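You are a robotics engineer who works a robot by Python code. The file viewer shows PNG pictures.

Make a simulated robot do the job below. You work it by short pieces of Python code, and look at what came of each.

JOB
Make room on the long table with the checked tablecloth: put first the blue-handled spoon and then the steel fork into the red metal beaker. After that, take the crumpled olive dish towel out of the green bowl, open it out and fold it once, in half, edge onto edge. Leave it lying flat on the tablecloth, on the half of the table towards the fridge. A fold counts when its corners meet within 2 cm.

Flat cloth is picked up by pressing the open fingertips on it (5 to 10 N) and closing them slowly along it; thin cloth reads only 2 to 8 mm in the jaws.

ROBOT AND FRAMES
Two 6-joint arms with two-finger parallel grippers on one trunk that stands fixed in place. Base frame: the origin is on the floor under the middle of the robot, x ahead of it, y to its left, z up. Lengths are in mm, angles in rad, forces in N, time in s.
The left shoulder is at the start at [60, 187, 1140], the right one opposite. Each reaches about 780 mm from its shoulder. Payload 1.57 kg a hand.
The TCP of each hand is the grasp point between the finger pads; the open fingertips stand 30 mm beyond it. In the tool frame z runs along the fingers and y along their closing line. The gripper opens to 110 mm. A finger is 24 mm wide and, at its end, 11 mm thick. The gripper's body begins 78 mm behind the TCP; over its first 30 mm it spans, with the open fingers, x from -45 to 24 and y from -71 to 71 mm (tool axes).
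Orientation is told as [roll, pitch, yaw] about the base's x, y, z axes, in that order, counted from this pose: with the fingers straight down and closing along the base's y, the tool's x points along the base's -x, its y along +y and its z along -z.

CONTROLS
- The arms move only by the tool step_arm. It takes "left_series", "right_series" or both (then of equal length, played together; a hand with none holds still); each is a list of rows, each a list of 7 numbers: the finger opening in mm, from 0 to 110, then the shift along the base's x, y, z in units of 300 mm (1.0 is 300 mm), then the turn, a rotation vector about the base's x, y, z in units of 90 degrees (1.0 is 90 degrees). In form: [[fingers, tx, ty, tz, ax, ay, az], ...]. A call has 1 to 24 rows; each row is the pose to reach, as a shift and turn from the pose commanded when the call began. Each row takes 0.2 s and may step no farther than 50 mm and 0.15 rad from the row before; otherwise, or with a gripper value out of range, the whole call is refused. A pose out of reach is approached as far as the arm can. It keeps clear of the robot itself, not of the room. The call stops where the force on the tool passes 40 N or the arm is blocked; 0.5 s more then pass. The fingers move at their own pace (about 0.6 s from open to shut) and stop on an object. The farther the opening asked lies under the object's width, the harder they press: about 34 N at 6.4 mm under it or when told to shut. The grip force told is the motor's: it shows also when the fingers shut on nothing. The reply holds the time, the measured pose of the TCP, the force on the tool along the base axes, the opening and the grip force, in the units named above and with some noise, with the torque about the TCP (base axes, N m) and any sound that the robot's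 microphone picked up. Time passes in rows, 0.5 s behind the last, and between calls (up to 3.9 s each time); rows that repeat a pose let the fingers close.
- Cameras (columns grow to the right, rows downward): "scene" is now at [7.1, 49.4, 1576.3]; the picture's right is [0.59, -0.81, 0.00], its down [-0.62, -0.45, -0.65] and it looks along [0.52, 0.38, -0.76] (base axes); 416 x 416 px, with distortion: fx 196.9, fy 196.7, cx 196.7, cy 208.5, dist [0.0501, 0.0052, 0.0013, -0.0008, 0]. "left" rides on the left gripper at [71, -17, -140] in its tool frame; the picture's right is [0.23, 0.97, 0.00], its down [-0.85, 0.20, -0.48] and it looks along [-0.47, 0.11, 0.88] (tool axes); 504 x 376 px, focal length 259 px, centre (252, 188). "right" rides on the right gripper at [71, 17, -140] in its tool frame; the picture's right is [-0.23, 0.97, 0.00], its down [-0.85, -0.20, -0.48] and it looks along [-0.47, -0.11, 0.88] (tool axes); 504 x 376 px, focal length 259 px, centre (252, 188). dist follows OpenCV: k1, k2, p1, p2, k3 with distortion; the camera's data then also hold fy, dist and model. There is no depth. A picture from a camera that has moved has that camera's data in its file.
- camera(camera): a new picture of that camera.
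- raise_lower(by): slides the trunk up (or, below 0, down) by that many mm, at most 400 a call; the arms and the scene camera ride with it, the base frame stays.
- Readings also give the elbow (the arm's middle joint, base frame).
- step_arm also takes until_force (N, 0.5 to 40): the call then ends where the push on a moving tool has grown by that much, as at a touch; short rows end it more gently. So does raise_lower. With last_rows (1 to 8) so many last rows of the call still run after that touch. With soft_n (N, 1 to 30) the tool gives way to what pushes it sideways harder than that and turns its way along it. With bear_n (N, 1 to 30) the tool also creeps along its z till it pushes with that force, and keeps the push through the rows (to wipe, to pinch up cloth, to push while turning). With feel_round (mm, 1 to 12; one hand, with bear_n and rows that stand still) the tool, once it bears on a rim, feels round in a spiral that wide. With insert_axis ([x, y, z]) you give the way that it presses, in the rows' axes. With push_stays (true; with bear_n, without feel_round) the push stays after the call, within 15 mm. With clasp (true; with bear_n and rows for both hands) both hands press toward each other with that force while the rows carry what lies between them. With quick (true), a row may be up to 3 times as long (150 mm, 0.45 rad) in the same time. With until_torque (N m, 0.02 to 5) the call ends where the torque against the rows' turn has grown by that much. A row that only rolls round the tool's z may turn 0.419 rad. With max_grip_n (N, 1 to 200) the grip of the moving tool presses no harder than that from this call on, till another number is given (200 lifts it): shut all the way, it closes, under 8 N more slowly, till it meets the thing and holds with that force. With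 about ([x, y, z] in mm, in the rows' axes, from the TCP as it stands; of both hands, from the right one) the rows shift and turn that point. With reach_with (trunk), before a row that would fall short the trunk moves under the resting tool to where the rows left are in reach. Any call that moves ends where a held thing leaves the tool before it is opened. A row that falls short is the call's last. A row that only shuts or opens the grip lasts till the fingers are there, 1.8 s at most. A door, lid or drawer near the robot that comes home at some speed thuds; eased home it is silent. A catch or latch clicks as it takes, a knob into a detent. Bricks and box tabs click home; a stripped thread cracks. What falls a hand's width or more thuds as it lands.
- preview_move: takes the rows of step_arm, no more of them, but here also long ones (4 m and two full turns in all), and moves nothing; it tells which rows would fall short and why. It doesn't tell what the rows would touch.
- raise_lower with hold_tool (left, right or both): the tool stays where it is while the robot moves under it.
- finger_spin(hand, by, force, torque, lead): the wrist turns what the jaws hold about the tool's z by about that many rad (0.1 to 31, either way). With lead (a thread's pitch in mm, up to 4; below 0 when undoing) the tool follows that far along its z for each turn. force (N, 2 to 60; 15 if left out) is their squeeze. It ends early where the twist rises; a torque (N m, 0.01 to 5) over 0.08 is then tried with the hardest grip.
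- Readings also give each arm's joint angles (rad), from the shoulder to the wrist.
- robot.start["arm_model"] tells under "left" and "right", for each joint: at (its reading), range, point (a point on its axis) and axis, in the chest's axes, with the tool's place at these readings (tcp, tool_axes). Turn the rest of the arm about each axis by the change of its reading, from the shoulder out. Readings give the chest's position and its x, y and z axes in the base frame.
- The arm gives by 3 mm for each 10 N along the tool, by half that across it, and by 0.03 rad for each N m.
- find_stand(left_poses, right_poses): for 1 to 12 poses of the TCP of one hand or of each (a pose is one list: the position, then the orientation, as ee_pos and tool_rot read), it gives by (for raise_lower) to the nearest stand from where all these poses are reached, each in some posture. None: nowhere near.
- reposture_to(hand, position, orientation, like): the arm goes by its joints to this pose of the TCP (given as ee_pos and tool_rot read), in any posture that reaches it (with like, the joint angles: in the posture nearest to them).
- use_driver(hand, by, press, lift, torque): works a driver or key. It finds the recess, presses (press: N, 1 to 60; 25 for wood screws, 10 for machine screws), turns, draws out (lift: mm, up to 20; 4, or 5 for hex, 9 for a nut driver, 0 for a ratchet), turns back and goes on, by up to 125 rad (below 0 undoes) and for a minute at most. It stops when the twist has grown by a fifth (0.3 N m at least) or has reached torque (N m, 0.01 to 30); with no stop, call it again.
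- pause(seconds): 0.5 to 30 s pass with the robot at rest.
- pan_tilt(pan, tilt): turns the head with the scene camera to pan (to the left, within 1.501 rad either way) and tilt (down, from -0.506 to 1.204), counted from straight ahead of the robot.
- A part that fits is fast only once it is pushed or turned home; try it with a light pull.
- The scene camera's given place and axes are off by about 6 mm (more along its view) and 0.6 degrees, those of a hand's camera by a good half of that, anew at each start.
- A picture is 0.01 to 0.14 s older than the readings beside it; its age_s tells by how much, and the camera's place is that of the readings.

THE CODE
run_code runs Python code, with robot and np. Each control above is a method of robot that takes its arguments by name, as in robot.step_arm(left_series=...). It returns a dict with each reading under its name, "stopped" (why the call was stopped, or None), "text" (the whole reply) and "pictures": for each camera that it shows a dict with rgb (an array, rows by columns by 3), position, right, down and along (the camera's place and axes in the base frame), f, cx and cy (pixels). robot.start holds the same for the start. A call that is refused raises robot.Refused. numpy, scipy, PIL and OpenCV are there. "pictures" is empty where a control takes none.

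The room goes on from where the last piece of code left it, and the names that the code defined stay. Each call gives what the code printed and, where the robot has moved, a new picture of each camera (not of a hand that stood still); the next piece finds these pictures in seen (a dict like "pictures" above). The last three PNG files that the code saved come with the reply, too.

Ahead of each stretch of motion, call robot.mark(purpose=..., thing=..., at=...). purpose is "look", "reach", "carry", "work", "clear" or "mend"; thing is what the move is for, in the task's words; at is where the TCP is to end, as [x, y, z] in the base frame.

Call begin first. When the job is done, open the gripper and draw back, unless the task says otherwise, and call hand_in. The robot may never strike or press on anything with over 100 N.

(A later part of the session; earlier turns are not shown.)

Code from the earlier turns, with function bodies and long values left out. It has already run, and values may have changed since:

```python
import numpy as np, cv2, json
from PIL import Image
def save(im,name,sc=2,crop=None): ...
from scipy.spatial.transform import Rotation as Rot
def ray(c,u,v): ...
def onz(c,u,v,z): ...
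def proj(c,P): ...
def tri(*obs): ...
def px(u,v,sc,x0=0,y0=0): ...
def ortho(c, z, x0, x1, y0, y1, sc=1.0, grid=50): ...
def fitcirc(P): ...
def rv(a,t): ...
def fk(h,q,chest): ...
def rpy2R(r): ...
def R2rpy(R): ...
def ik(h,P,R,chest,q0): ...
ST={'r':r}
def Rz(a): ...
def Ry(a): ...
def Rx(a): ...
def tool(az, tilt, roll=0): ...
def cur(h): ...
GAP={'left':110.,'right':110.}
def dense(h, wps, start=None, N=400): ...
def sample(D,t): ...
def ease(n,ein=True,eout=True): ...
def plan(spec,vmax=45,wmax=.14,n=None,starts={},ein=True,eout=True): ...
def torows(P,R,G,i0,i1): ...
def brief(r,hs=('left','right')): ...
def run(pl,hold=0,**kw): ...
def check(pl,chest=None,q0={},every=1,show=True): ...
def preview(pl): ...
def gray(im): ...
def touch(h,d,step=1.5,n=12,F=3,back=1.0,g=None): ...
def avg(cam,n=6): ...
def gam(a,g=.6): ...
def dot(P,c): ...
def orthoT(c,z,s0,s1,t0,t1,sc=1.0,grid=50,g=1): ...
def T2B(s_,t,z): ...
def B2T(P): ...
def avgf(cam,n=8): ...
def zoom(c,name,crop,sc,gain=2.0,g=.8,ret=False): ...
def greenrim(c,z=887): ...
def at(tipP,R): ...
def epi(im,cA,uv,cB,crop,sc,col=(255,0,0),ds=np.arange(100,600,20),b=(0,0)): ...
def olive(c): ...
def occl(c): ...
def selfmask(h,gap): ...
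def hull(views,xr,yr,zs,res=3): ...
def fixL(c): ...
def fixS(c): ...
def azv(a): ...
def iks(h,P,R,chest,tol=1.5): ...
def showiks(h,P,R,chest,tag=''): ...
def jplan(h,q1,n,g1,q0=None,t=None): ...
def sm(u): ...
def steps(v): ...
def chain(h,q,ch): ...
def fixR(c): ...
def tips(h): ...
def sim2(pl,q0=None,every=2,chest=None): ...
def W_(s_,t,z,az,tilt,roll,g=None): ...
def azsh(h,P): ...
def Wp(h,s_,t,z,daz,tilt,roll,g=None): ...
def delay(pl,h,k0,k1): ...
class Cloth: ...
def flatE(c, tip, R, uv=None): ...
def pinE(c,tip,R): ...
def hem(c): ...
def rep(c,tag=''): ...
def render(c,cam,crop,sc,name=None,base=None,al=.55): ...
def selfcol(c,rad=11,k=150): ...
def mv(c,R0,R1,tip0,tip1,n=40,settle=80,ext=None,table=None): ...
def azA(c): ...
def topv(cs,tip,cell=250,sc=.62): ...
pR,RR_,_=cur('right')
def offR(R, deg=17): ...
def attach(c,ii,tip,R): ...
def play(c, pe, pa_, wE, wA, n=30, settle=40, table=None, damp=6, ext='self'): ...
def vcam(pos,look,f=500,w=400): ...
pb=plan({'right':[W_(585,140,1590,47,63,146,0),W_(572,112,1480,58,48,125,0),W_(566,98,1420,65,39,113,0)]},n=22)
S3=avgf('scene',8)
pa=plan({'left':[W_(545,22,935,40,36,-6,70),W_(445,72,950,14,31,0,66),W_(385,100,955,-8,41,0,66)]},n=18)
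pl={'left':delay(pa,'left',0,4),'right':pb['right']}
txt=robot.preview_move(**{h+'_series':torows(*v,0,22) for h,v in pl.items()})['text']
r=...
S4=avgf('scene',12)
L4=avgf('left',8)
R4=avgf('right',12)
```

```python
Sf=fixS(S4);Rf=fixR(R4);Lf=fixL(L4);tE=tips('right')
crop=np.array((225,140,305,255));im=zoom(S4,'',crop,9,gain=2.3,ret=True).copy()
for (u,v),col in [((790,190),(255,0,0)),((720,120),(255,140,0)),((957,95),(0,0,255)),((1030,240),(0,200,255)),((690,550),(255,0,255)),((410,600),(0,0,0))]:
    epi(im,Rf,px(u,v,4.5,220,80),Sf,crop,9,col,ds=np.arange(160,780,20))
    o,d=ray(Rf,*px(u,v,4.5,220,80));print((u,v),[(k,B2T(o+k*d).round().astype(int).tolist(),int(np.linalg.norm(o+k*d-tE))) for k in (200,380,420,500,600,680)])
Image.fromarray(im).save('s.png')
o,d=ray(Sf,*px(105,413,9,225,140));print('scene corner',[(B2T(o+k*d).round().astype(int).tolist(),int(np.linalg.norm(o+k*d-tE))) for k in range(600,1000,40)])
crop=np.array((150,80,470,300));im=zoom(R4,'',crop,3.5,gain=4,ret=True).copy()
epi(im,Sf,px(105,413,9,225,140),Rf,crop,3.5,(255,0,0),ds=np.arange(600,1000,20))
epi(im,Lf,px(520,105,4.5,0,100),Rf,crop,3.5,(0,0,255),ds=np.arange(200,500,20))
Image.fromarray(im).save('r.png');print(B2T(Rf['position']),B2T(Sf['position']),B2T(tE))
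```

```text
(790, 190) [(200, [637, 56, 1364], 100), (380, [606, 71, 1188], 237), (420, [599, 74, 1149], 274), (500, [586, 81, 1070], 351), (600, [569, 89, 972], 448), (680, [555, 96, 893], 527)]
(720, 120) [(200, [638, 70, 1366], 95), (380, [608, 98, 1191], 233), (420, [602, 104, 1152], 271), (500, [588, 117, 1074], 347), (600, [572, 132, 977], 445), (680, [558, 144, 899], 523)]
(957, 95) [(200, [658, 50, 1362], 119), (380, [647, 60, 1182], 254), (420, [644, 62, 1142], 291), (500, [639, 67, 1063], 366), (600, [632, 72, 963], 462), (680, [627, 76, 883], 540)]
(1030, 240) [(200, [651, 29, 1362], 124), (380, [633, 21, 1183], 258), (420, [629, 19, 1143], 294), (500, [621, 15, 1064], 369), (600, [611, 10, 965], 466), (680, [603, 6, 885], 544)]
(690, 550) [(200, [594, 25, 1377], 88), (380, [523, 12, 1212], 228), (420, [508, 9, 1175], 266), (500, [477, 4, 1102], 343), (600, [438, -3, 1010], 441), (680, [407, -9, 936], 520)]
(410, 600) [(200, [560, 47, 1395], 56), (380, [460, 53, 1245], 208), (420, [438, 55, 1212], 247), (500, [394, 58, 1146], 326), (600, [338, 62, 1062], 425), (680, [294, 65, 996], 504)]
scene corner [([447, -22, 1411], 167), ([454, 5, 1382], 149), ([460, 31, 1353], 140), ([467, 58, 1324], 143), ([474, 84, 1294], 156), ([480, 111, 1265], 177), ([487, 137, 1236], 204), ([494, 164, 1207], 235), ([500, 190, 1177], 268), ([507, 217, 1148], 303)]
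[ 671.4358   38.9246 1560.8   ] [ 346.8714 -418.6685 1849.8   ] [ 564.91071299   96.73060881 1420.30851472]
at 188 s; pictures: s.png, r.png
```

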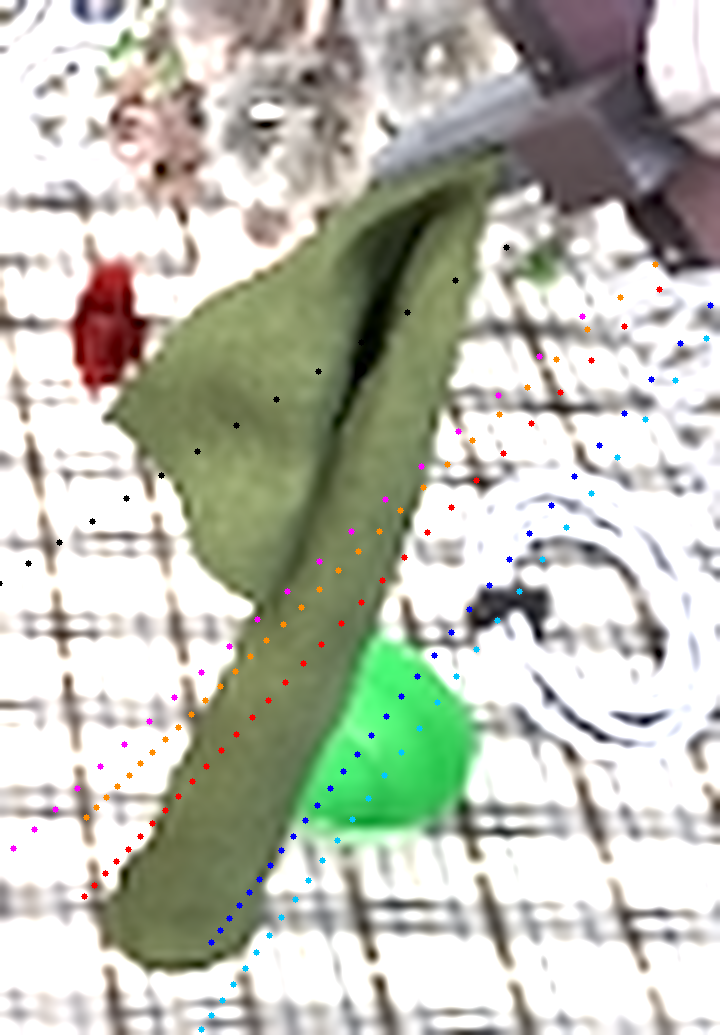

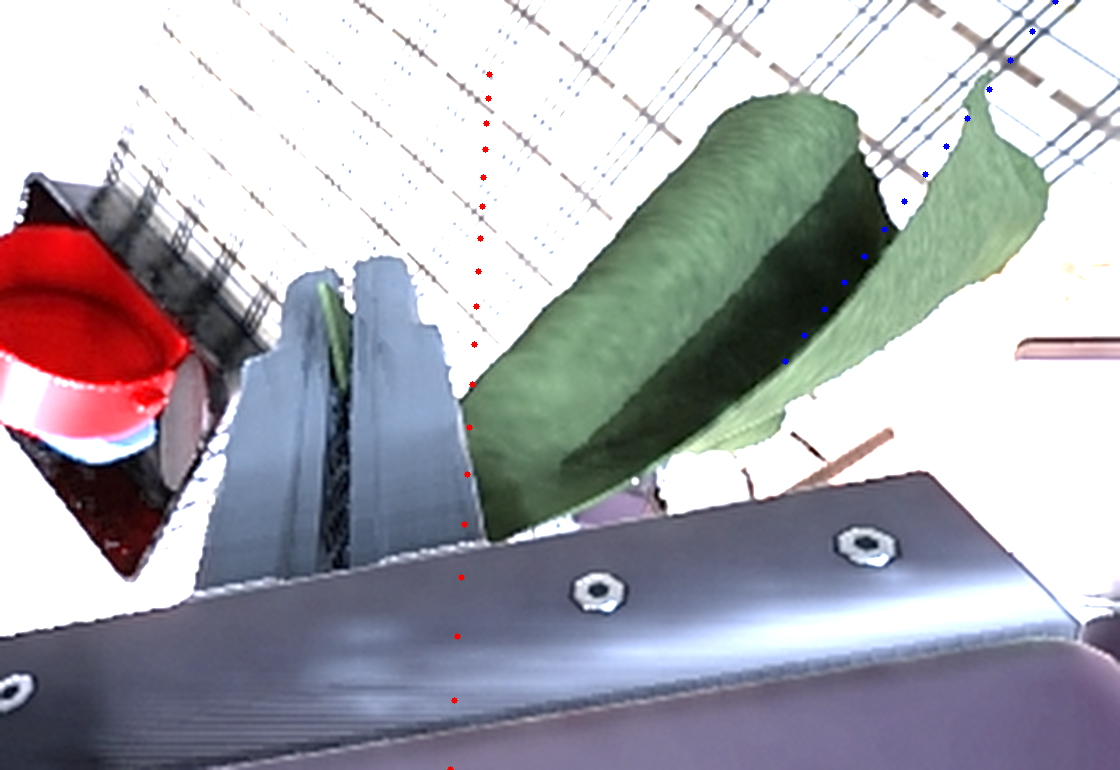

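```python
S4=avgf('scene',30);R4=avgf('right',20);Sf=fixS(S4);Rf=fixR(R4)
crop=np.array((230,145,295,215));im=zoom(S4,'',crop,15,gain=2.6,g=1.1,ret=True).copy()
pR,RR_,_=cur('right')
for xx in (-12,12):
    for zz in (30,0,-30,-60):
        u=(proj(Sf,pR+RR_@[xx,0,zz])[0]-crop[:2]+.5)*15;cv2.circle(im,tuple(u.astype(int)),4,(255,0,0) if xx<0 else (0,0,255),-1)
Image.fromarray(im).save('s.png')
crop=np.array((215,140,335,245));im=zoom(R4,'',crop,9,gain=4,ret=True).copy()
for zz in (30,15,0,-15,-30):
    u=(proj(Rf,pR+RR_@[12,0,zz])[0]-crop[:2]+.5)*9;cv2.circle(im,tuple(u.astype(int)),3,(255,0,0),-1)
Image.fromarray(im).save('r.png');print(RR_.round(2))
```

```text
[[ 0.96  0.05  0.27]
 [-0.11 -0.81  0.57]
 [ 0.25 -0.58 -0.78]]
at 188 s; pictures: s.png, r.png
```

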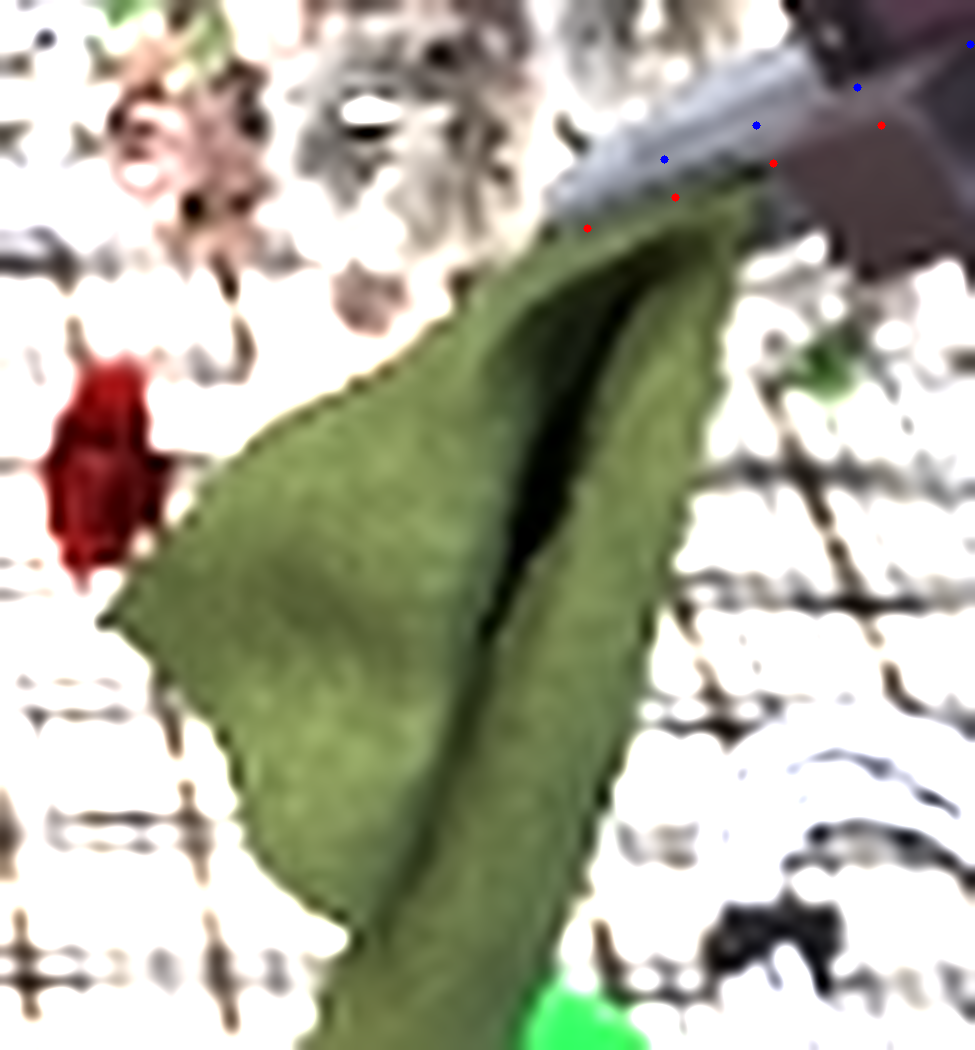

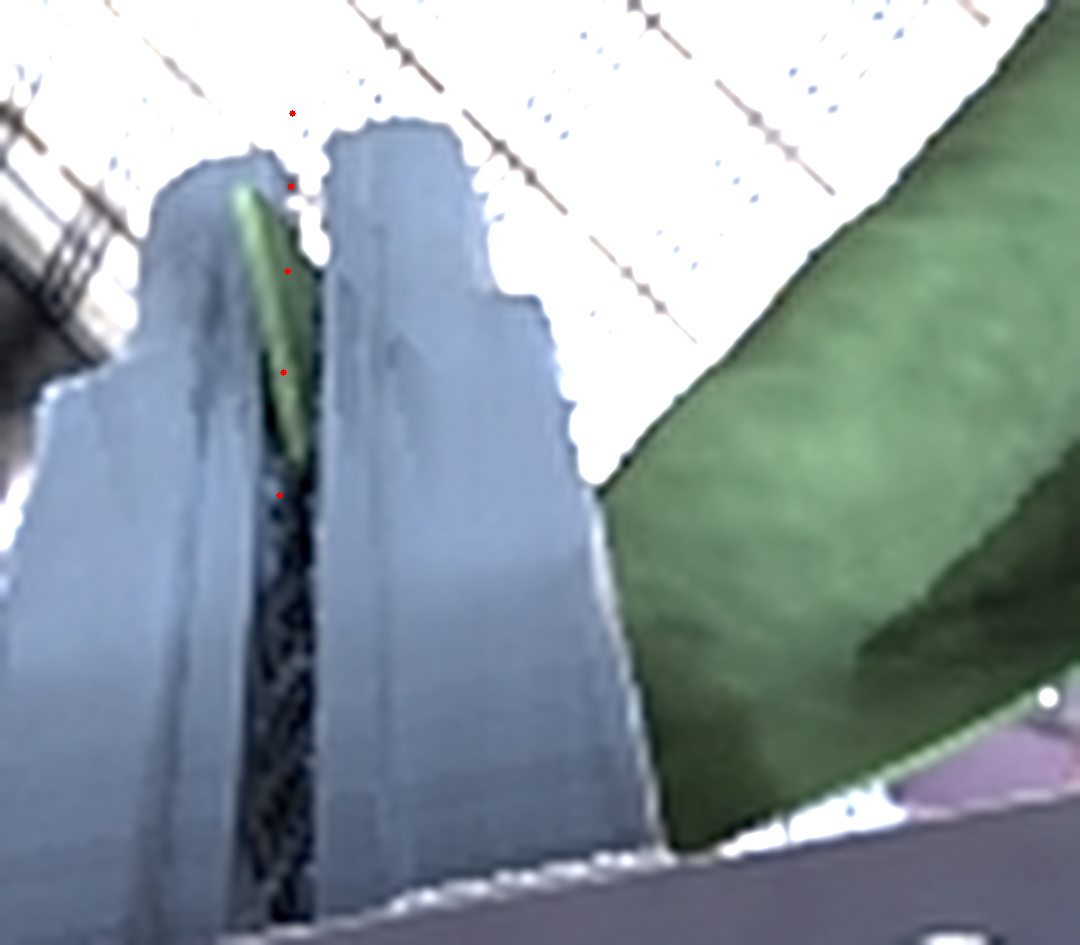

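```python
Ec=pR+RR_@[18,0,0];print('E corner',B2T(Ec).round())
o,d=ray(Lf,*px(520,105,4.5,0,100));print([(k,B2T(o+k*d).round().astype(int).tolist(),int(np.linalg.norm(o+k*d-Ec))) for k in range(220,460,30)])
t_=tri((Lf,*px(520,105,4.5,0,100)),(Rf,*px(957,95,4.5,220,80)));print(t_,B2T(t_[0]),np.linalg.norm(t_[0]-Ec))
o,d=ray(Rf,*px(957,95,4.5,220,80));print([(k,B2T(o+k*d).round().astype(int).tolist(),int(np.linalg.norm(o+k*d-Ec))) for k in range(600,740,20)])
crop=np.array((0,100,150,260));im=zoom(L4,'',crop,6,gain=3.5,ret=True).copy()
for (u,v),col in [((957,95),(255,0,0)),((970,180),(255,140,0)),((1030,240),(0,0,255)),((970,350),(255,0,255))]:
    epi(im,Rf,px(u,v,4.5,220,80),Lf,crop,6,col,ds=np.arange(600,741,20))
Image.fromarray(im).save('l.png')
zoom(R4,'r.png',(370,85,465,180),10,gain=4.2,g=1.2)
zoom(S4,'s.png',(230,215,270,255),20,gain=2.8,g=1.2)
```

```text
E corner [ 586.   92. 1448.]
[(220, [464, 29, 944], 522), (250, [490, 36, 931], 529), (280, [516, 43, 917], 537), (310, [542, 50, 904], 547), (340, [568, 57, 891], 558), (370, [594, 64, 878], 571), (400, [620, 71, 864], 584), (430, [646, 78, 851], 600)]
(array([555.9, 159.5, 861.2]), [2.5, 2.5]) [626.1521  75.3465 861.2   ] 588.4956128101791
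[(600, [632, 72, 963], 487), (620, [631, 73, 943], 507), (640, [630, 74, 923], 527), (660, [628, 75, 903], 546), (680, [627, 76, 883], 566), (700, [626, 78, 863], 586), (720, [624, 79, 843], 606)]
at 188 s; pictures: l.png, r.png, s.png
```

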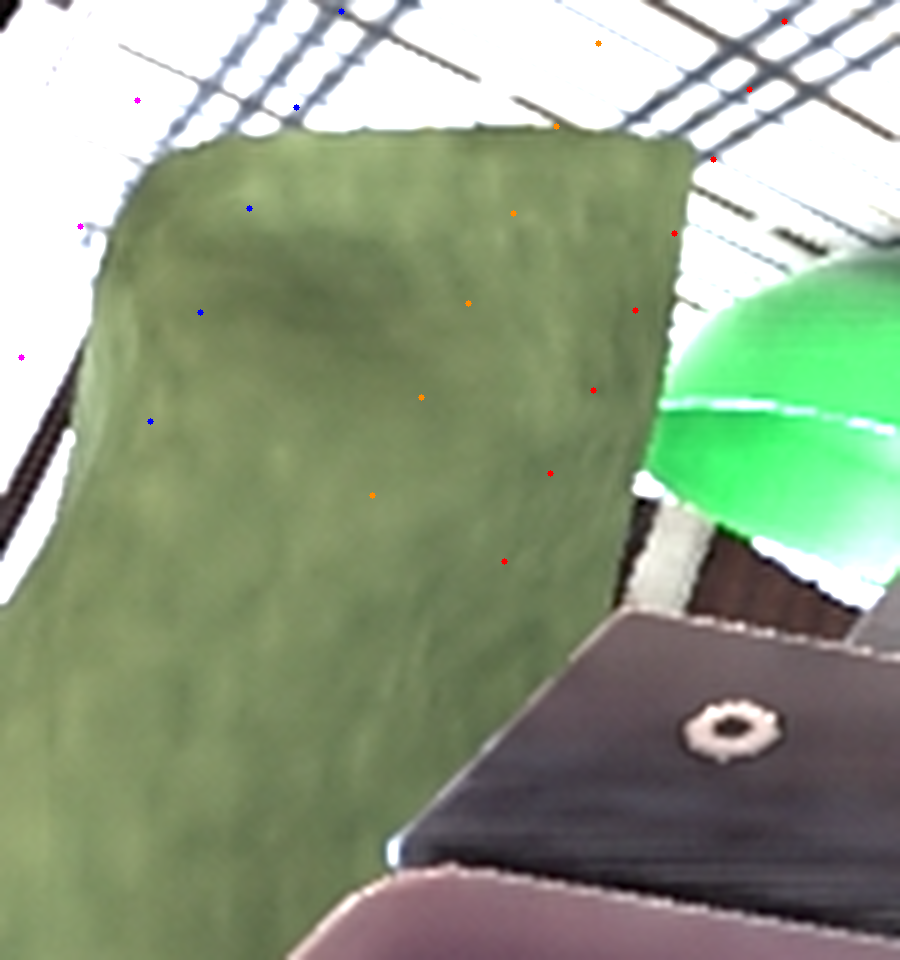

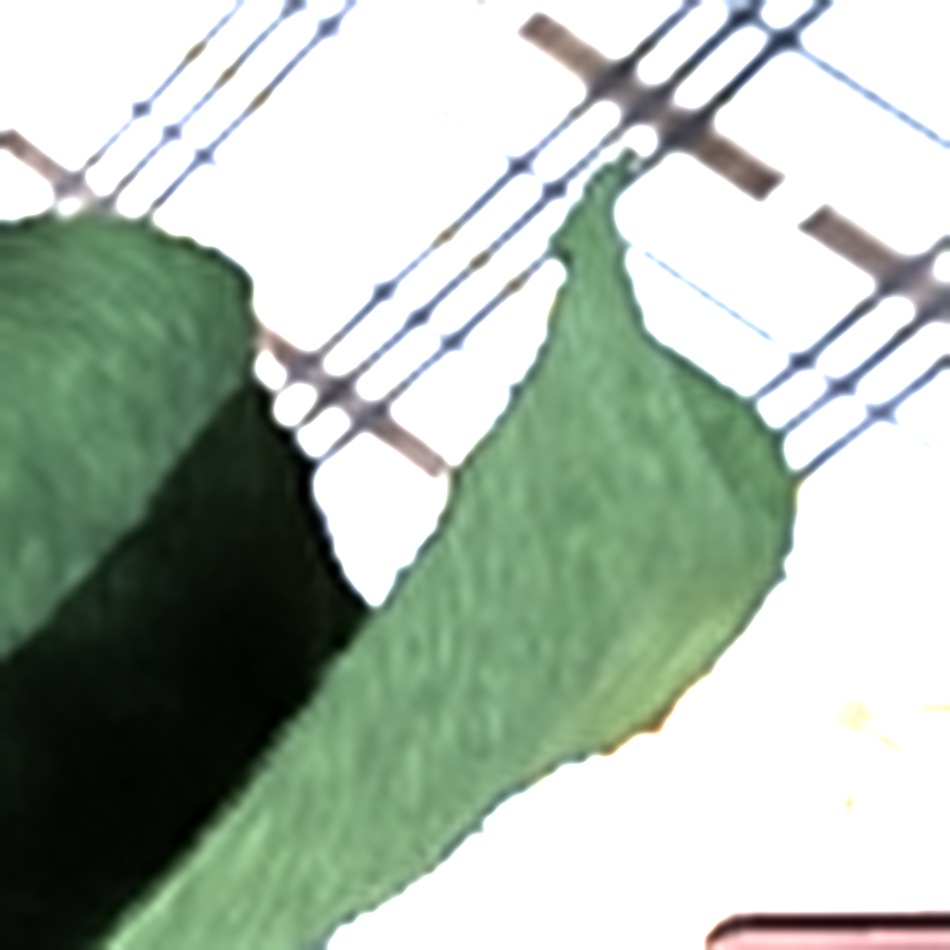

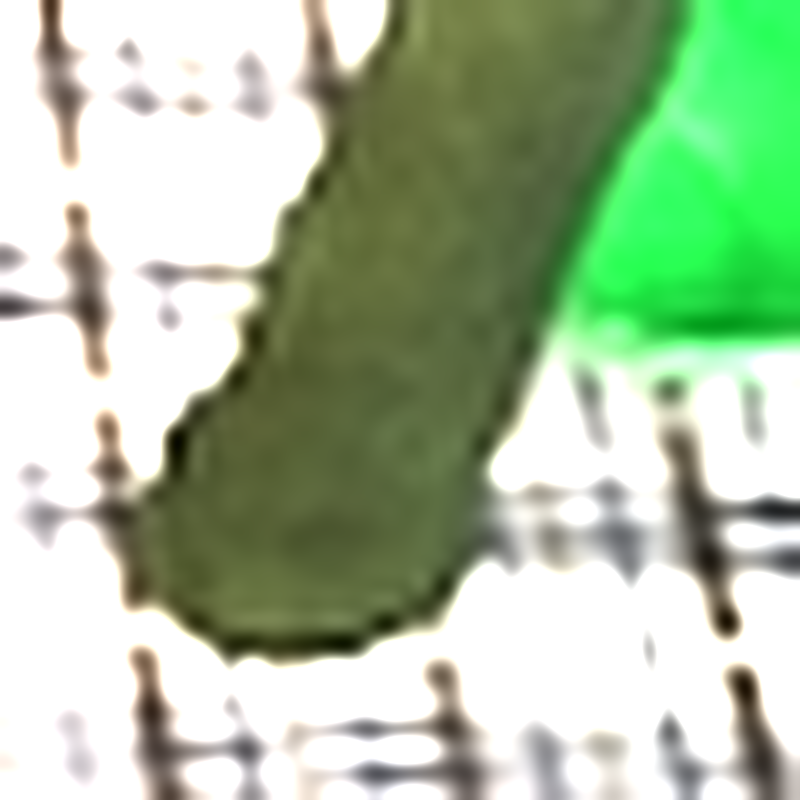

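```python
ch=np.array(ST['r']['chest position'],float);qL0=np.array(ST['r']['left_joint angles']);qR0=np.array(ST['r']['right_joint angles'])
def gapq(ql,qr,c): return np.linalg.norm(chain('left',ql,c)[:,None]-chain('right',qr,c)[None],axis=2).min()
w=W_(425,75,1355,-50,25,0);showiks('left',w[0],w[1],ch,'look')
w2=W_(484,84,1285,-50,20,0);showiks('left',w2[0],w2[1],ch,'grasp')
for zc in (1300,1250):
    c_=np.array([ch[0],ch[1],zc]);ql=np.array([.2,.8,0,1.3,.3,1.2,-2.]);qr=qR0.copy()
    for nm,l,r_ in [('start',(560,200,1385,40,32,-150),(560,45,1385,30,50,95)),('q1',(430,200,1240,40,30,-150),(430,45,1240,50,52,92)),('mid',(290,200,1090,40,25,-145),(300,45,1090,65,55,90)),('q3',(430,200,1010,40,25,-160),(430,45,1010,30,55,90)),('end',(560,200,850,40,25,-180),(560,45,845,-5,52,90))]:
        wl=W_(*l);wr=W_(*r_);ql,el=ik('left',wl[0],wl[1],c_,ql);qr,er=ik('right',wr[0],wr[1],c_,qr)
        print(zc,nm,ql[[0,1,3,4,5,6]].round(2),'%.0f'%el,qr[[0,1,3,4,5,6]].round(2),'%.0f'%er,'gap %.0f'%gapq(ql,qr,c_))
```

```text
look [[0.63, 0.31, 1.71, 0.48, 1.13, -1.71]]
grasp [[0.42, 0.47, 1.72, 0.43, 0.9, -1.56], [0.42, 0.47, 1.72, -2.71, -0.9, 1.59]]
1300 start [ 0.02  0.74  0.43 -0.34  1.52 -2.  ] 0 [-0.83  0.29  1.43 -0.41  0.62 -1.11] 0 gap 89
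1300 q1 [ 0.3   0.37  1.64 -0.32  0.66 -2.02] 0 [-0.98  0.46  1.79 -1.78  0.09  0.24] 0 gap 162
1300 mid [ 0.69  0.6   1.89 -0.02  0.21 -2.5 ] 0 [-1.19  0.93  1.64 -2.86  0.39  1.35] 13 gap 122
1300 q3 [ 0.32  0.88  1.74 -0.93  0.19 -1.53] 0 [-1.18  1.14  1.64 -2.25  0.7   1.23] 0 gap 111
1300 end [ 0.06  1.52  1.01 -0.79  0.36 -1.79] 0 [-1.07  1.86  0.6  -1.37  0.83  0.67] 0 gap 168
1250 start [ 0.02  0.75  0.25 -0.35  1.61 -2.05] 18 [-0.83  0.31  1.2  -0.33  0.81 -1.23] 0 gap 78
1250 q1 [ 0.3   0.33  1.5  -0.26  0.83 -2.09] 0 [-0.98  0.38  1.7  -0.52  0.17 -1.02] 0 gap 154
1250 mid [ 0.69  0.49  1.85 -0.01  0.37 -2.51] 0 [-1.15  0.8   1.69  0.04 -0.3  -1.6 ] 0 gap 135
1250 q3 [ 0.32  0.75  1.75 -0.59  0.28 -1.88] 0 [-1.18  0.99  1.72  0.96 -0.65 -2.01] 0 gap 111
1250 end [ 0.06  1.35  1.17 -0.78  0.37 -1.8 ] 0 [-1.07  1.61  0.96  1.67 -0.81 -2.33] 0 gap 132
at 188 s; pictures: none, as the robot has not moved
```

```python
w=W_(428,76,1362,-50,20,0);qT=iks('left',w[0],w[1],ch)[0];print(qT.round(2))
def jplan(h,qa,qb,n,c_,bump=None,g=None):
    u=ease(n,True,True) if True else None
    Q=[qa+(qb-qa)*f+(0 if bump is None else np.array(bump)*np.sin(np.pi*f)) for f in u]
    F=[fk(h,q,c_) for q in Q];P=np.array([f[0] for f in F]);R=np.array([f[1] for f in F])
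    p0,R0,_=cur(h);dP=p0-P[0];dR=R0@R[0].T
    return Q,(P+np.outer(1-u,dP),np.array([Rot.from_rotvec((1-f)*Rot.from_matrix(dR).as_rotvec()).as_matrix()@r_ for f,r_ in zip(u,R)]),np.linspace(GAP[h],GAP[h] if g is None else g,n+1))
Q,tr=jplan('left',qL0,qT,18,ch,g=56)
for q_,P_,R_ in zip(Q,tr[0],tr[1]):
    print(B2T(P_+30*R_[:,2]).round(),'tilt %.0f az %.0f'%(np.degrees(np.arccos(-R_[2,2])),np.degrees(np.arctan2(R_[1,2],R_[0,2]))),q_[[4,5,6]].round(2),'gap %.0f'%gapq(q_,qR0,ch))
print(np.linalg.norm(np.diff(tr[0],axis=0),axis=1).max(),Rot.from_matrix(tr[1][1:]@tr[1][:-1].transpose(0,2,1)).magnitude().max())
preview({'left':tr})
```

```text
[ 0.56  0.31  0.    1.65  0.38  1.16 -1.58]
[384. 100. 957.] tilt 41 az -8 [-0.8  -0.85 -0.23] gap 344
[376. 109. 958.] tilt 39 az -6 [-0.78 -0.81 -0.26] gap 344
[360. 125. 964.] tilt 36 az -2 [-0.72 -0.72 -0.32] gap 343
[338. 146. 975.] tilt 32 az 6 [-0.65 -0.59 -0.4 ] gap 336
[318. 163. 992.] tilt 29 az 14 [-0.58 -0.47 -0.49] gap 330
[ 302.  177. 1011.] tilt 27 az 22 [-0.5  -0.34 -0.57] gap 325
[ 289.  187. 1033.] tilt 25 az 30 [-0.43 -0.22 -0.66] gap 320
[ 281.  193. 1058.] tilt 23 az 37 [-0.36 -0.09 -0.74] gap 314
[ 277.  195. 1083.] tilt 21 az 42 [-0.28  0.03 -0.82] gap 309
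[ 279.  194. 1110.] tilt 19 az 45 [-0.21  0.16 -0.91] gap 303
[ 285.  190. 1137.] tilt 17 az 46 [-0.14  0.28 -0.99] gap 298
[ 296.  182. 1165.] tilt 15 az 44 [-0.06  0.4  -1.08] gap 293
[ 311.  172. 1194.] tilt 12 az 36 [ 0.01  0.53 -1.16] gap 287
[ 330.  159. 1224.] tilt 11 az 20 [ 0.08  0.65 -1.24] gap 283
[ 352.  143. 1256.] tilt 10 az -2 [ 0.16  0.78 -1.33] gap 274
[ 376.  124. 1289.] tilt 12 az -24 [ 0.23  0.9  -1.41] gap 257
[ 402.  103. 1324.] tilt 15 az -39 [ 0.3   1.03 -1.5 ] gap 232
[ 419.   85. 1349.] tilt 18 az -47 [ 0.35  1.12 -1.55] gap 211
[ 428.   76. 1362.] tilt 20 az -50 [ 0.38  1.16 -1.58] gap 200
46.21950929794392 0.12261022406701683
every row is in reach
at 188 s; pictures: scene
```

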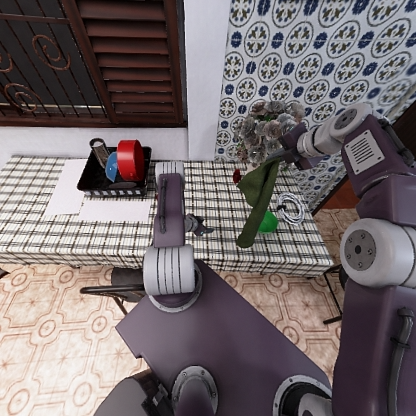

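```python
Q,tr=jplan('left',qL0,qT,18,ch,bump=[-.1,0,0,.17,0,0,0],g=56)
print([B2T(P_+30*R_[:,2]).round().astype(int).tolist() for P_,R_ in zip(tr[0][::2],tr[1][::2])],min(gapq(q_,qR0,ch) for q_ in Q))
print(np.linalg.norm(np.diff(tr[0],axis=0),axis=1).max())
txt=robot.preview_move(left_series=torows(*tr,0,18))['text'];print(txt)
if 'every row' in txt:
    robot.mark(purpose='reach',thing='second corner of the olive dish towel',at=list(map(float,tr[0][-1])))
    r=run({'left':tr},hold=1)
    S5=avgf('scene',10); L5=avgf('left',10);R5=avgf('right',6)
    zoom(S5,'s.png',(190,120,310,260),6,gain=2.0)
    zoom(L5,'l.png',(100,40,400,260),4,gain=2.8)
```

```text
[[384, 100, 957], [370, 107, 960], [344, 114, 978], [325, 115, 1010], [317, 112, 1052], [322, 109, 1103], [340, 106, 1163], [370, 100, 1233], [408, 88, 1315], [428, 76, 1362]] 200.45282741386566
45.76427267477804
every row is in reach
t 193.1 stopped: None
  left [421.9, 319.0, 1391.0] [0.005, -0.348, -0.88] F [-0.2, 0.0, 0.4] gap 56.0 grip 0.1 q [0.564, 0.295, 0.0, 1.66, 0.379, 1.159, -1.59]
   left joints allow a turn about the tool's z of: [1.396, -4.538] | chest position: [2.4, 2.8, 1418.8]
at 193 s; pictures: scene, left, s.png, l.png
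```

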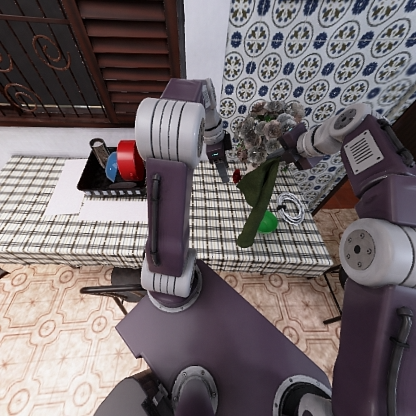

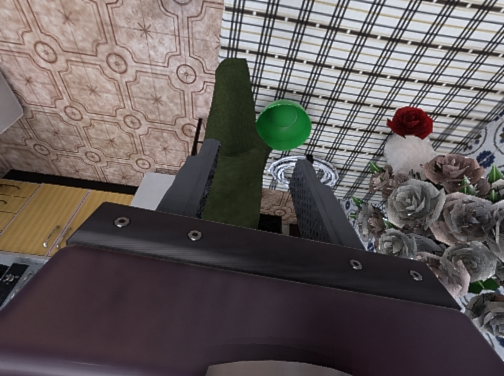

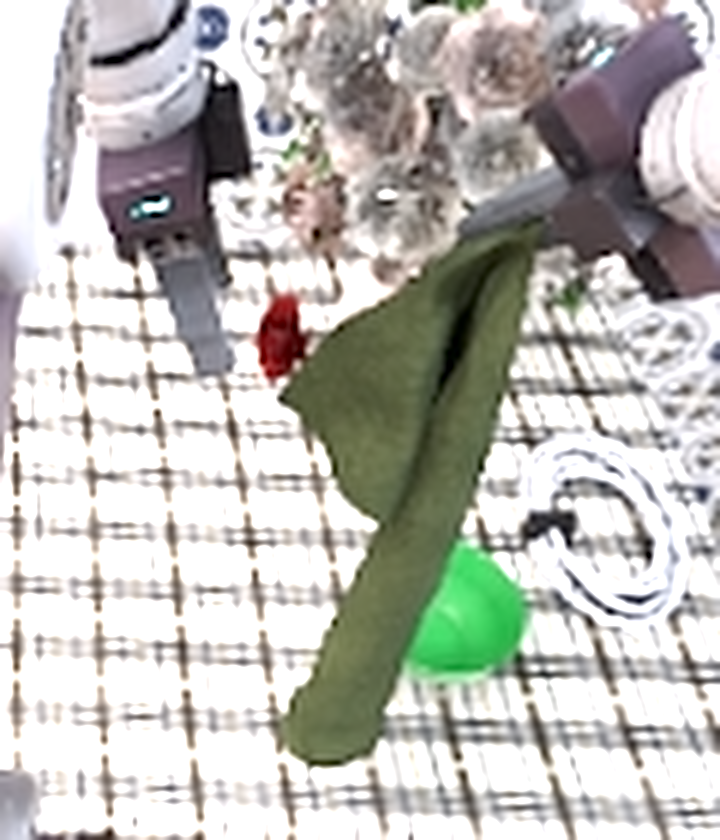

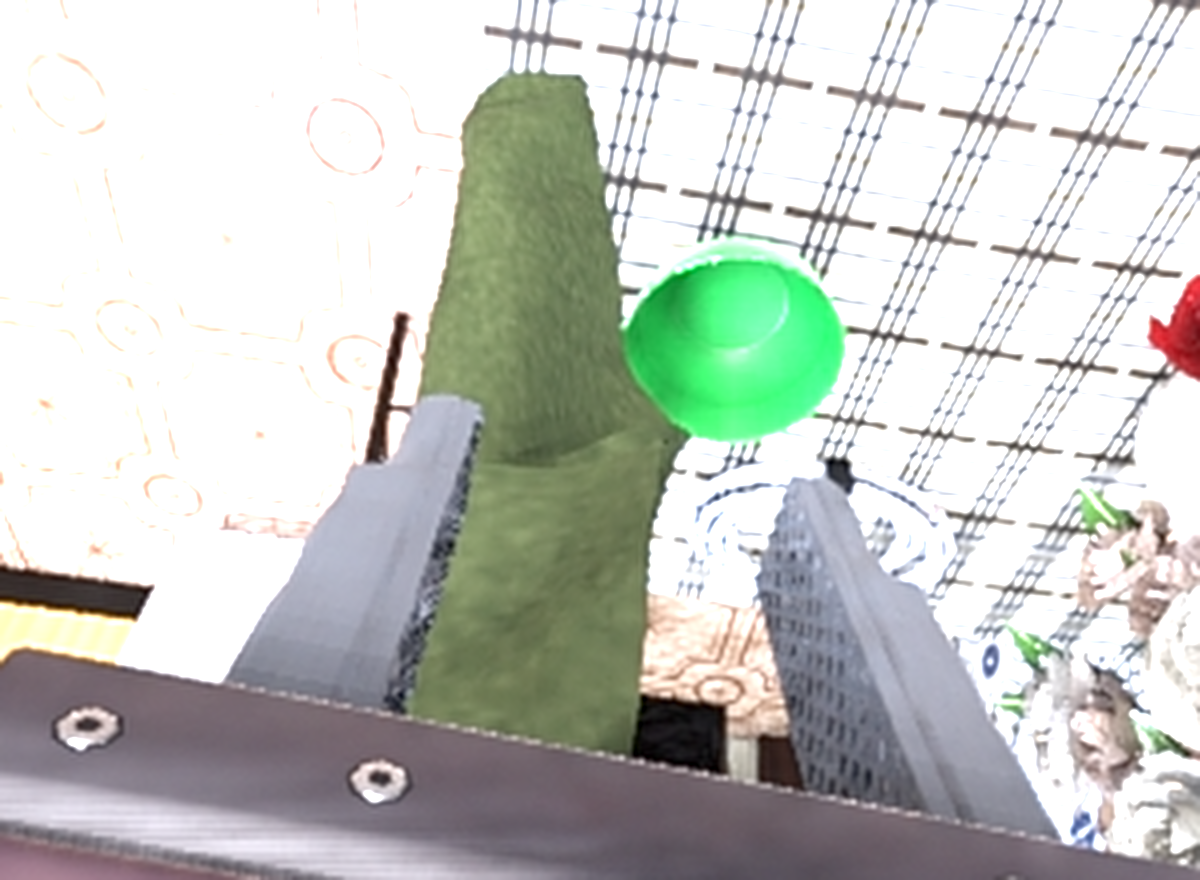

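```python
L5=avgf('left',30);S5=avgf('scene',20);Lf=fixL(L5);Sf=fixS(S5)
crop=np.array((190,115,300,235))
a=L5['f32'][crop[1]:crop[3],crop[0]:crop[2],1];a=cv2.resize(a,None,fx=9,fy=9,interpolation=cv2.INTER_CUBIC)
lo,hi=np.percentile(a[300:900,330:560],[1,99.5]);g=(np.clip((a-lo*.8)/(hi*1.1-lo*.8),0,1)*255).astype(np.uint8);im=np.dstack([g]*3).copy()
Image.fromarray(im).save('l.png')
im=zoom(L5,'',crop,9,gain=3.2,ret=True).copy()
epi(im,Sf,px(278,399,6,190,120),Lf,crop,9,(255,0,0),ds=np.arange(680,820,10))
epi(im,Sf,px(330,330,6,190,120),Lf,crop,9,(0,0,255),ds=np.arange(680,820,10))
epi(im,Sf,px(322,440,6,190,120),Lf,crop,9,(255,0,255),ds=np.arange(700,880,10))
Image.fromarray(im).save('l2.png')
```

```text
at 193 s; pictures: l.png, l2.png
```

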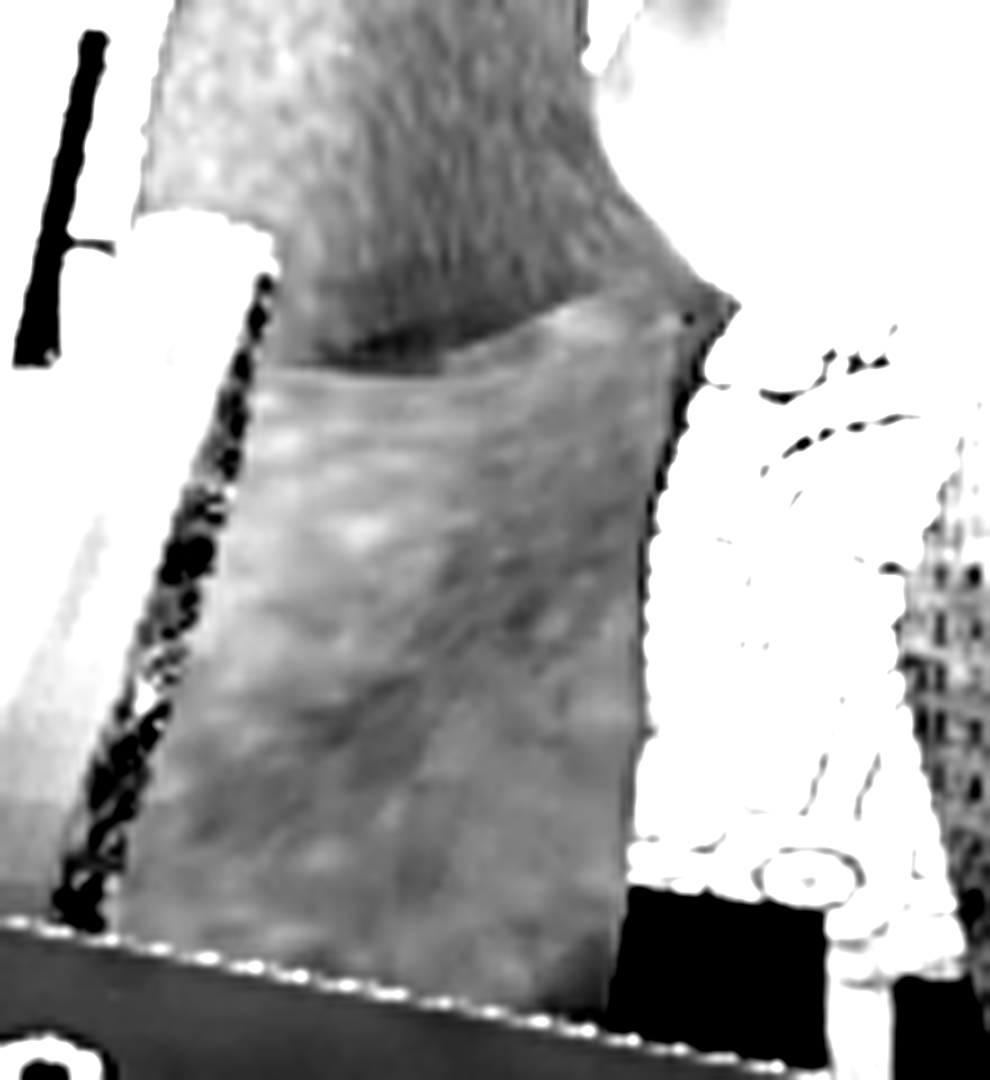

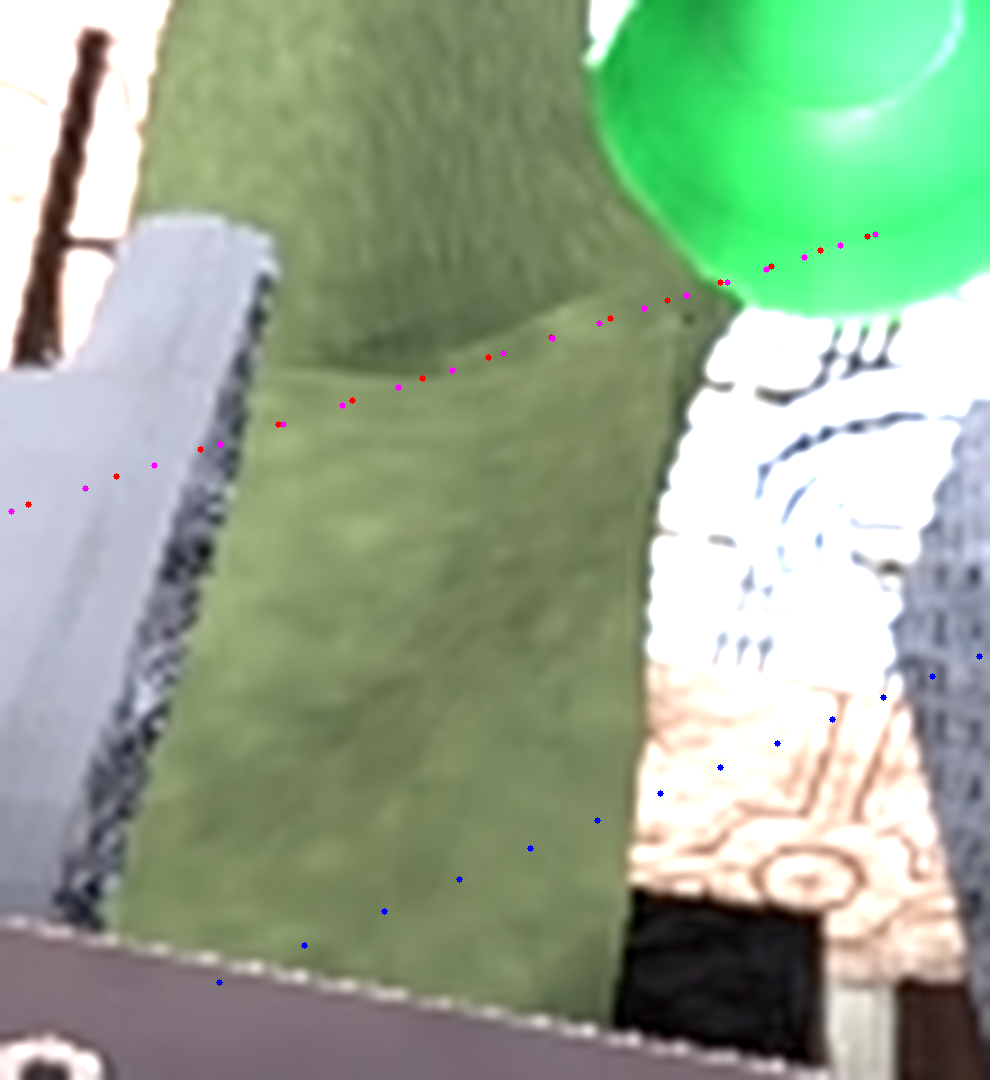

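```python
R5=avgf('right',12);Rf=fixR(R5)
sb=[(375,185),(335,222),(300,255),(205,300),(150,360),(105,413),(140,447),(172,482),(183,515),(192,545),(220,578),(255,600)]
cropL=np.array((220,90,300,220));imL=zoom(L5,'',cropL,8,gain=3.2,ret=True).copy()
cropR=np.array((240,95,410,240));imR=zoom(R5,'',cropR,7,gain=4,ret=True).copy()
cols=[(255,0,0),(255,140,0),(200,200,0),(0,200,200),(0,0,255),(255,0,255),(0,0,0)]
for (u,v),col in zip(sb[5:],cols):
    o,d=ray(Sf,*px(u,v,9,225,140))
    for k in range(740,1000,20):
        for im_,c_,cr,sc in((imL,Lf,cropL,8),(imR,Rf,cropR,7)):
            p=(proj(c_,o+k*d)[0]-cr[:2]+.5)*sc
            if np.abs(p).max()<3000:
                cv2.circle(im_,tuple(p.astype(int)),3,col,-1)
                if k%40==20 or True: cv2.putText(im_,str(k//10),tuple(p.astype(int)+[3,-3]),0,.38,col,1)
Image.fromarray(imL).save('l.png');Image.fromarray(imR).save('r.png')
```

```text
at 193 s; pictures: l.png, r.png
```

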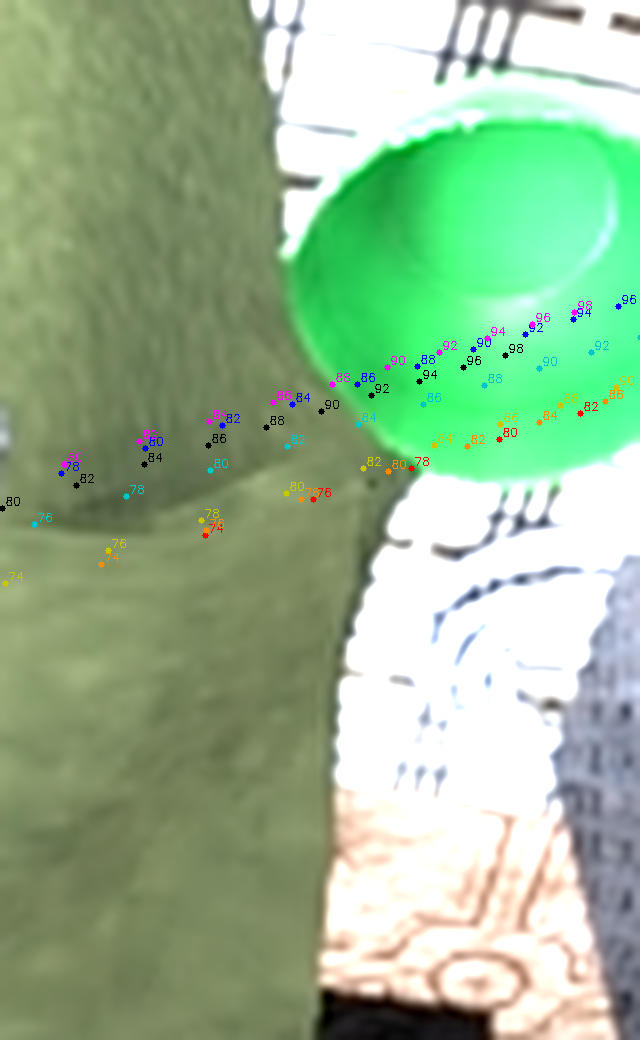

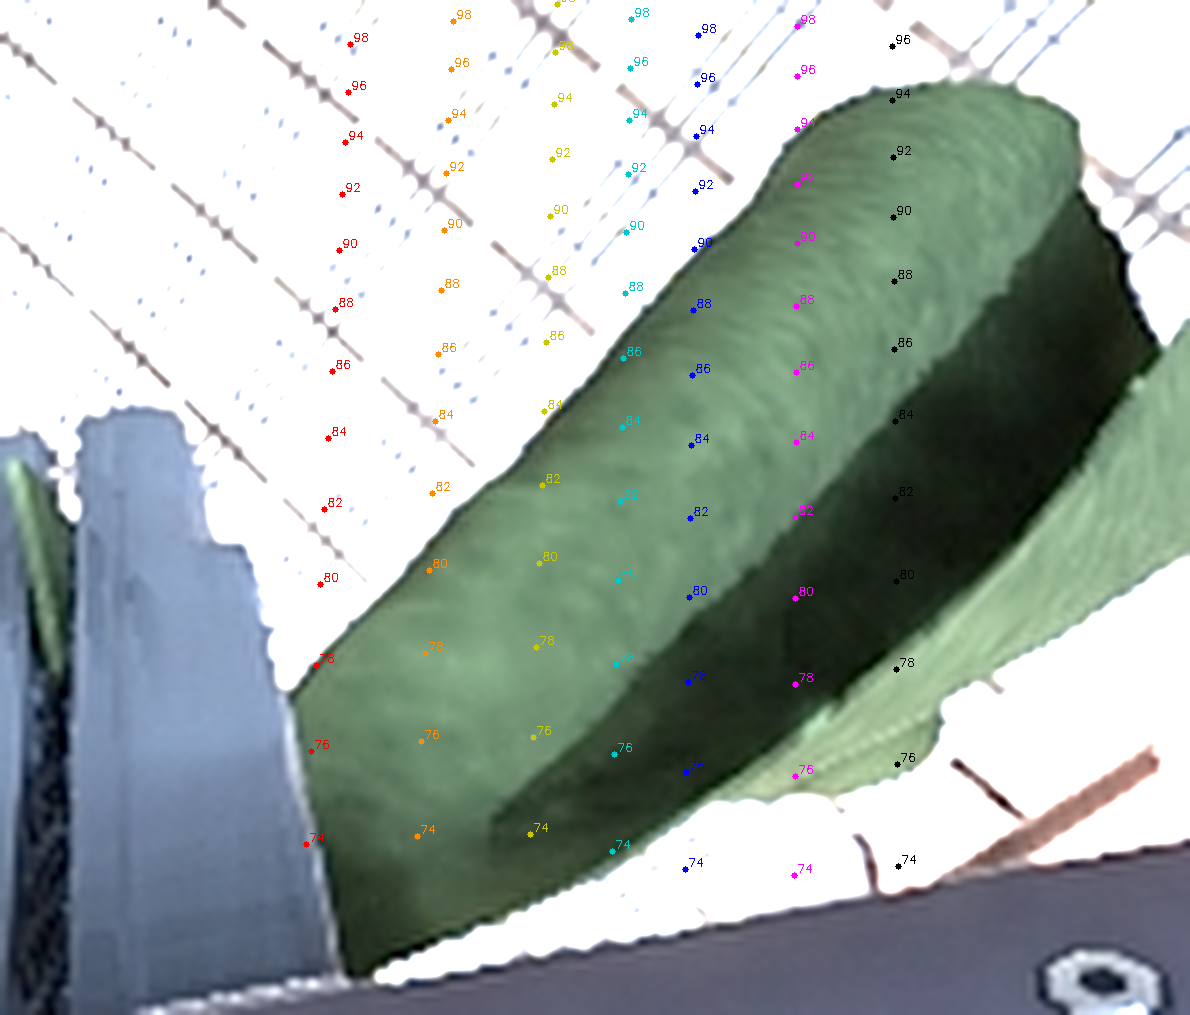

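```python
C=tri((fixL(L4),*px(520,105,4.5,0,100)),(Lf,*px(584,78,4,100,40)));print('C1',C,B2T(C[0]),np.linalg.norm(C[0]-Ec))
bl=np.array([px(u,v,8,220,90) for u,v in [(318,1000),(330,800),(340,680),(360,590),(385,520),(415,470),(375,435),(330,385),(300,330),(285,270),(280,200),(265,80),(255,0)]])
dn=np.concatenate([np.linspace(bl[i],bl[i+1],25) for i in range(len(bl)-1)]);prev=None;Ls=0;HP=[]
for u,v in sb[2:]:
    us=px(u,v,9,225,140);c=[tri((Lf,*a),(Sf,*us)) for a in dn];i=int(np.argmin([k[1][0] for k in c]));P=c[i][0];HP.append(P)
    if prev is not None: Ls+=np.linalg.norm(P-prev)
    prev=P;print((u,v),B2T(P).round(),c[i][1],'from E %.0f'%np.linalg.norm(P-Ec),'arc %.0f'%Ls)
zoom(L5,'l.png',(195,45,275,160),9,gain=3.3,g=1.1)
```

```text
C1 (array([484.1, 203. , 902.7]), [2.6, 2.6]) [546.6354  48.4335 902.7   ] 548.4517890434364
(300, 255) [ 534.  107. 1344.] [16.3, 16.3] from E 117 arc 0
(205, 300) [ 504.   95. 1350.] [0.2, 0.2] from E 128 arc 33
(150, 360) [ 488.   92. 1319.] [0.0, 0.0] from E 162 arc 68
(105, 413) [ 477.   97. 1280.] [0.0, 0.0] from E 200 arc 109
(140, 447) [ 497.  101. 1254.] [0.0, 0.0] from E 214 arc 142
(172, 482) [ 516.  104. 1228.] [0.1, 0.1] from E 231 arc 175
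(183, 515) [ 524.   99. 1211.] [0.0, 0.0] from E 245 arc 194
(192, 545) [ 531.   95. 1194.] [0.1, 0.1] from E 260 arc 213
(220, 578) [ 550.   96. 1167.] [0.0, 0.0] from E 283 arc 246
(255, 600) [ 574.  104. 1140.] [0.1, 0.1] from E 308 arc 282
at 193 s; pictures: l.png
```

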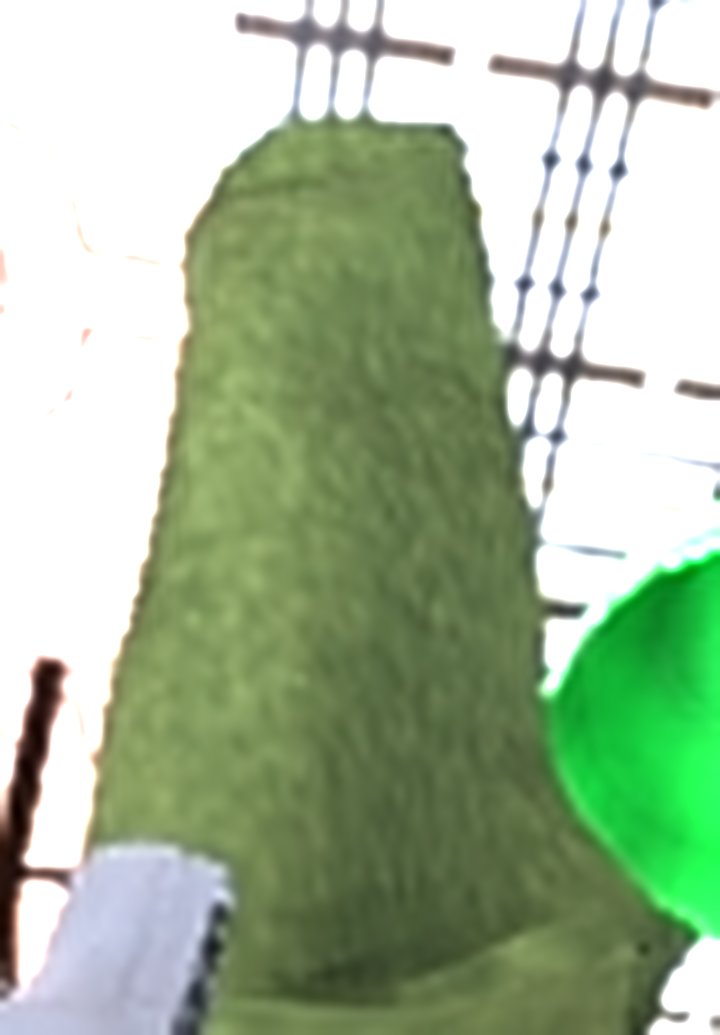

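```python
pl=plan({'left':[W_(452,128,1342,-105,12,0,56)]},vmax=30,wmax=.13)
q=sim2(pl,every=3);n=len(pl['left'][0])-1
txt=robot.preview_move(left_series=torows(*pl['left'],0,n))['text'];print(txt)
if 'every row' in txt:
    robot.mark(purpose='reach',thing='second corner of the olive dish towel',at=list(map(float,pl['left'][0][-1])))
    r=run(pl,hold=1)
    S6=avgf('scene',10); L6=avgf('left',20)
    zoom(S6,'s.png',(190,120,310,260),6,gain=2.0)
    zoom(L6,'l.png',(140,40,360,250),5,gain=3.2)
```

```text
0 L [ 428.   76. 1363.] [ 0.56  0.3   1.66  0.38  1.16 -1.59] 0 | R [ 565.   97. 1423.] [-0.56  0.74  0.86  0.42  0.98 -2.68] 0 | sep 151 gap 199
3 L [ 435.   88. 1357.] [ 0.53  0.42  1.49  0.33  1.26 -1.76] 0 | R [ 565.   97. 1423.] [-0.56  0.74  0.86  0.42  0.98 -2.68] 0 | sep 146 gap 194
6 L [ 444.  107. 1350.] [ 0.47  0.59  1.22  0.25  1.42 -2.  ] 0 | R [ 565.   97. 1423.] [-0.56  0.74  0.86  0.42  0.98 -2.68] 0 | sep 142 gap 189
9 L [ 451.  126. 1343.] [ 0.42  0.76  0.93  0.17  1.58 -2.22] 0 | R [ 565.   97. 1423.] [-0.56  0.74  0.86  0.42  0.98 -2.68] 0 | sep 142 gap 186
10 L [ 452.  128. 1342.] [ 0.41  0.78  0.89  0.16  1.6  -2.25] 0 | R [ 565.   97. 1423.] [-0.56  0.74  0.86  0.42  0.98 -2.68] 0 | sep 142 gap 186
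every row is in reach
t 195.4 stopped: None
  left [484.9, 332.4, 1369.5] [-0.002, -0.217, -1.828] F [-0.5, -0.8, 0.9] gap 56.0 grip 0.1 q [0.417, 0.775, 0.0, 0.897, 0.166, 1.606, -2.253]
   left joints allow a turn about the tool's z of: [0.698, -5.236] | chest position: [2.9, 3.2, 1419.2]
at 195 s; pictures: scene, left, s.png, l.png
```

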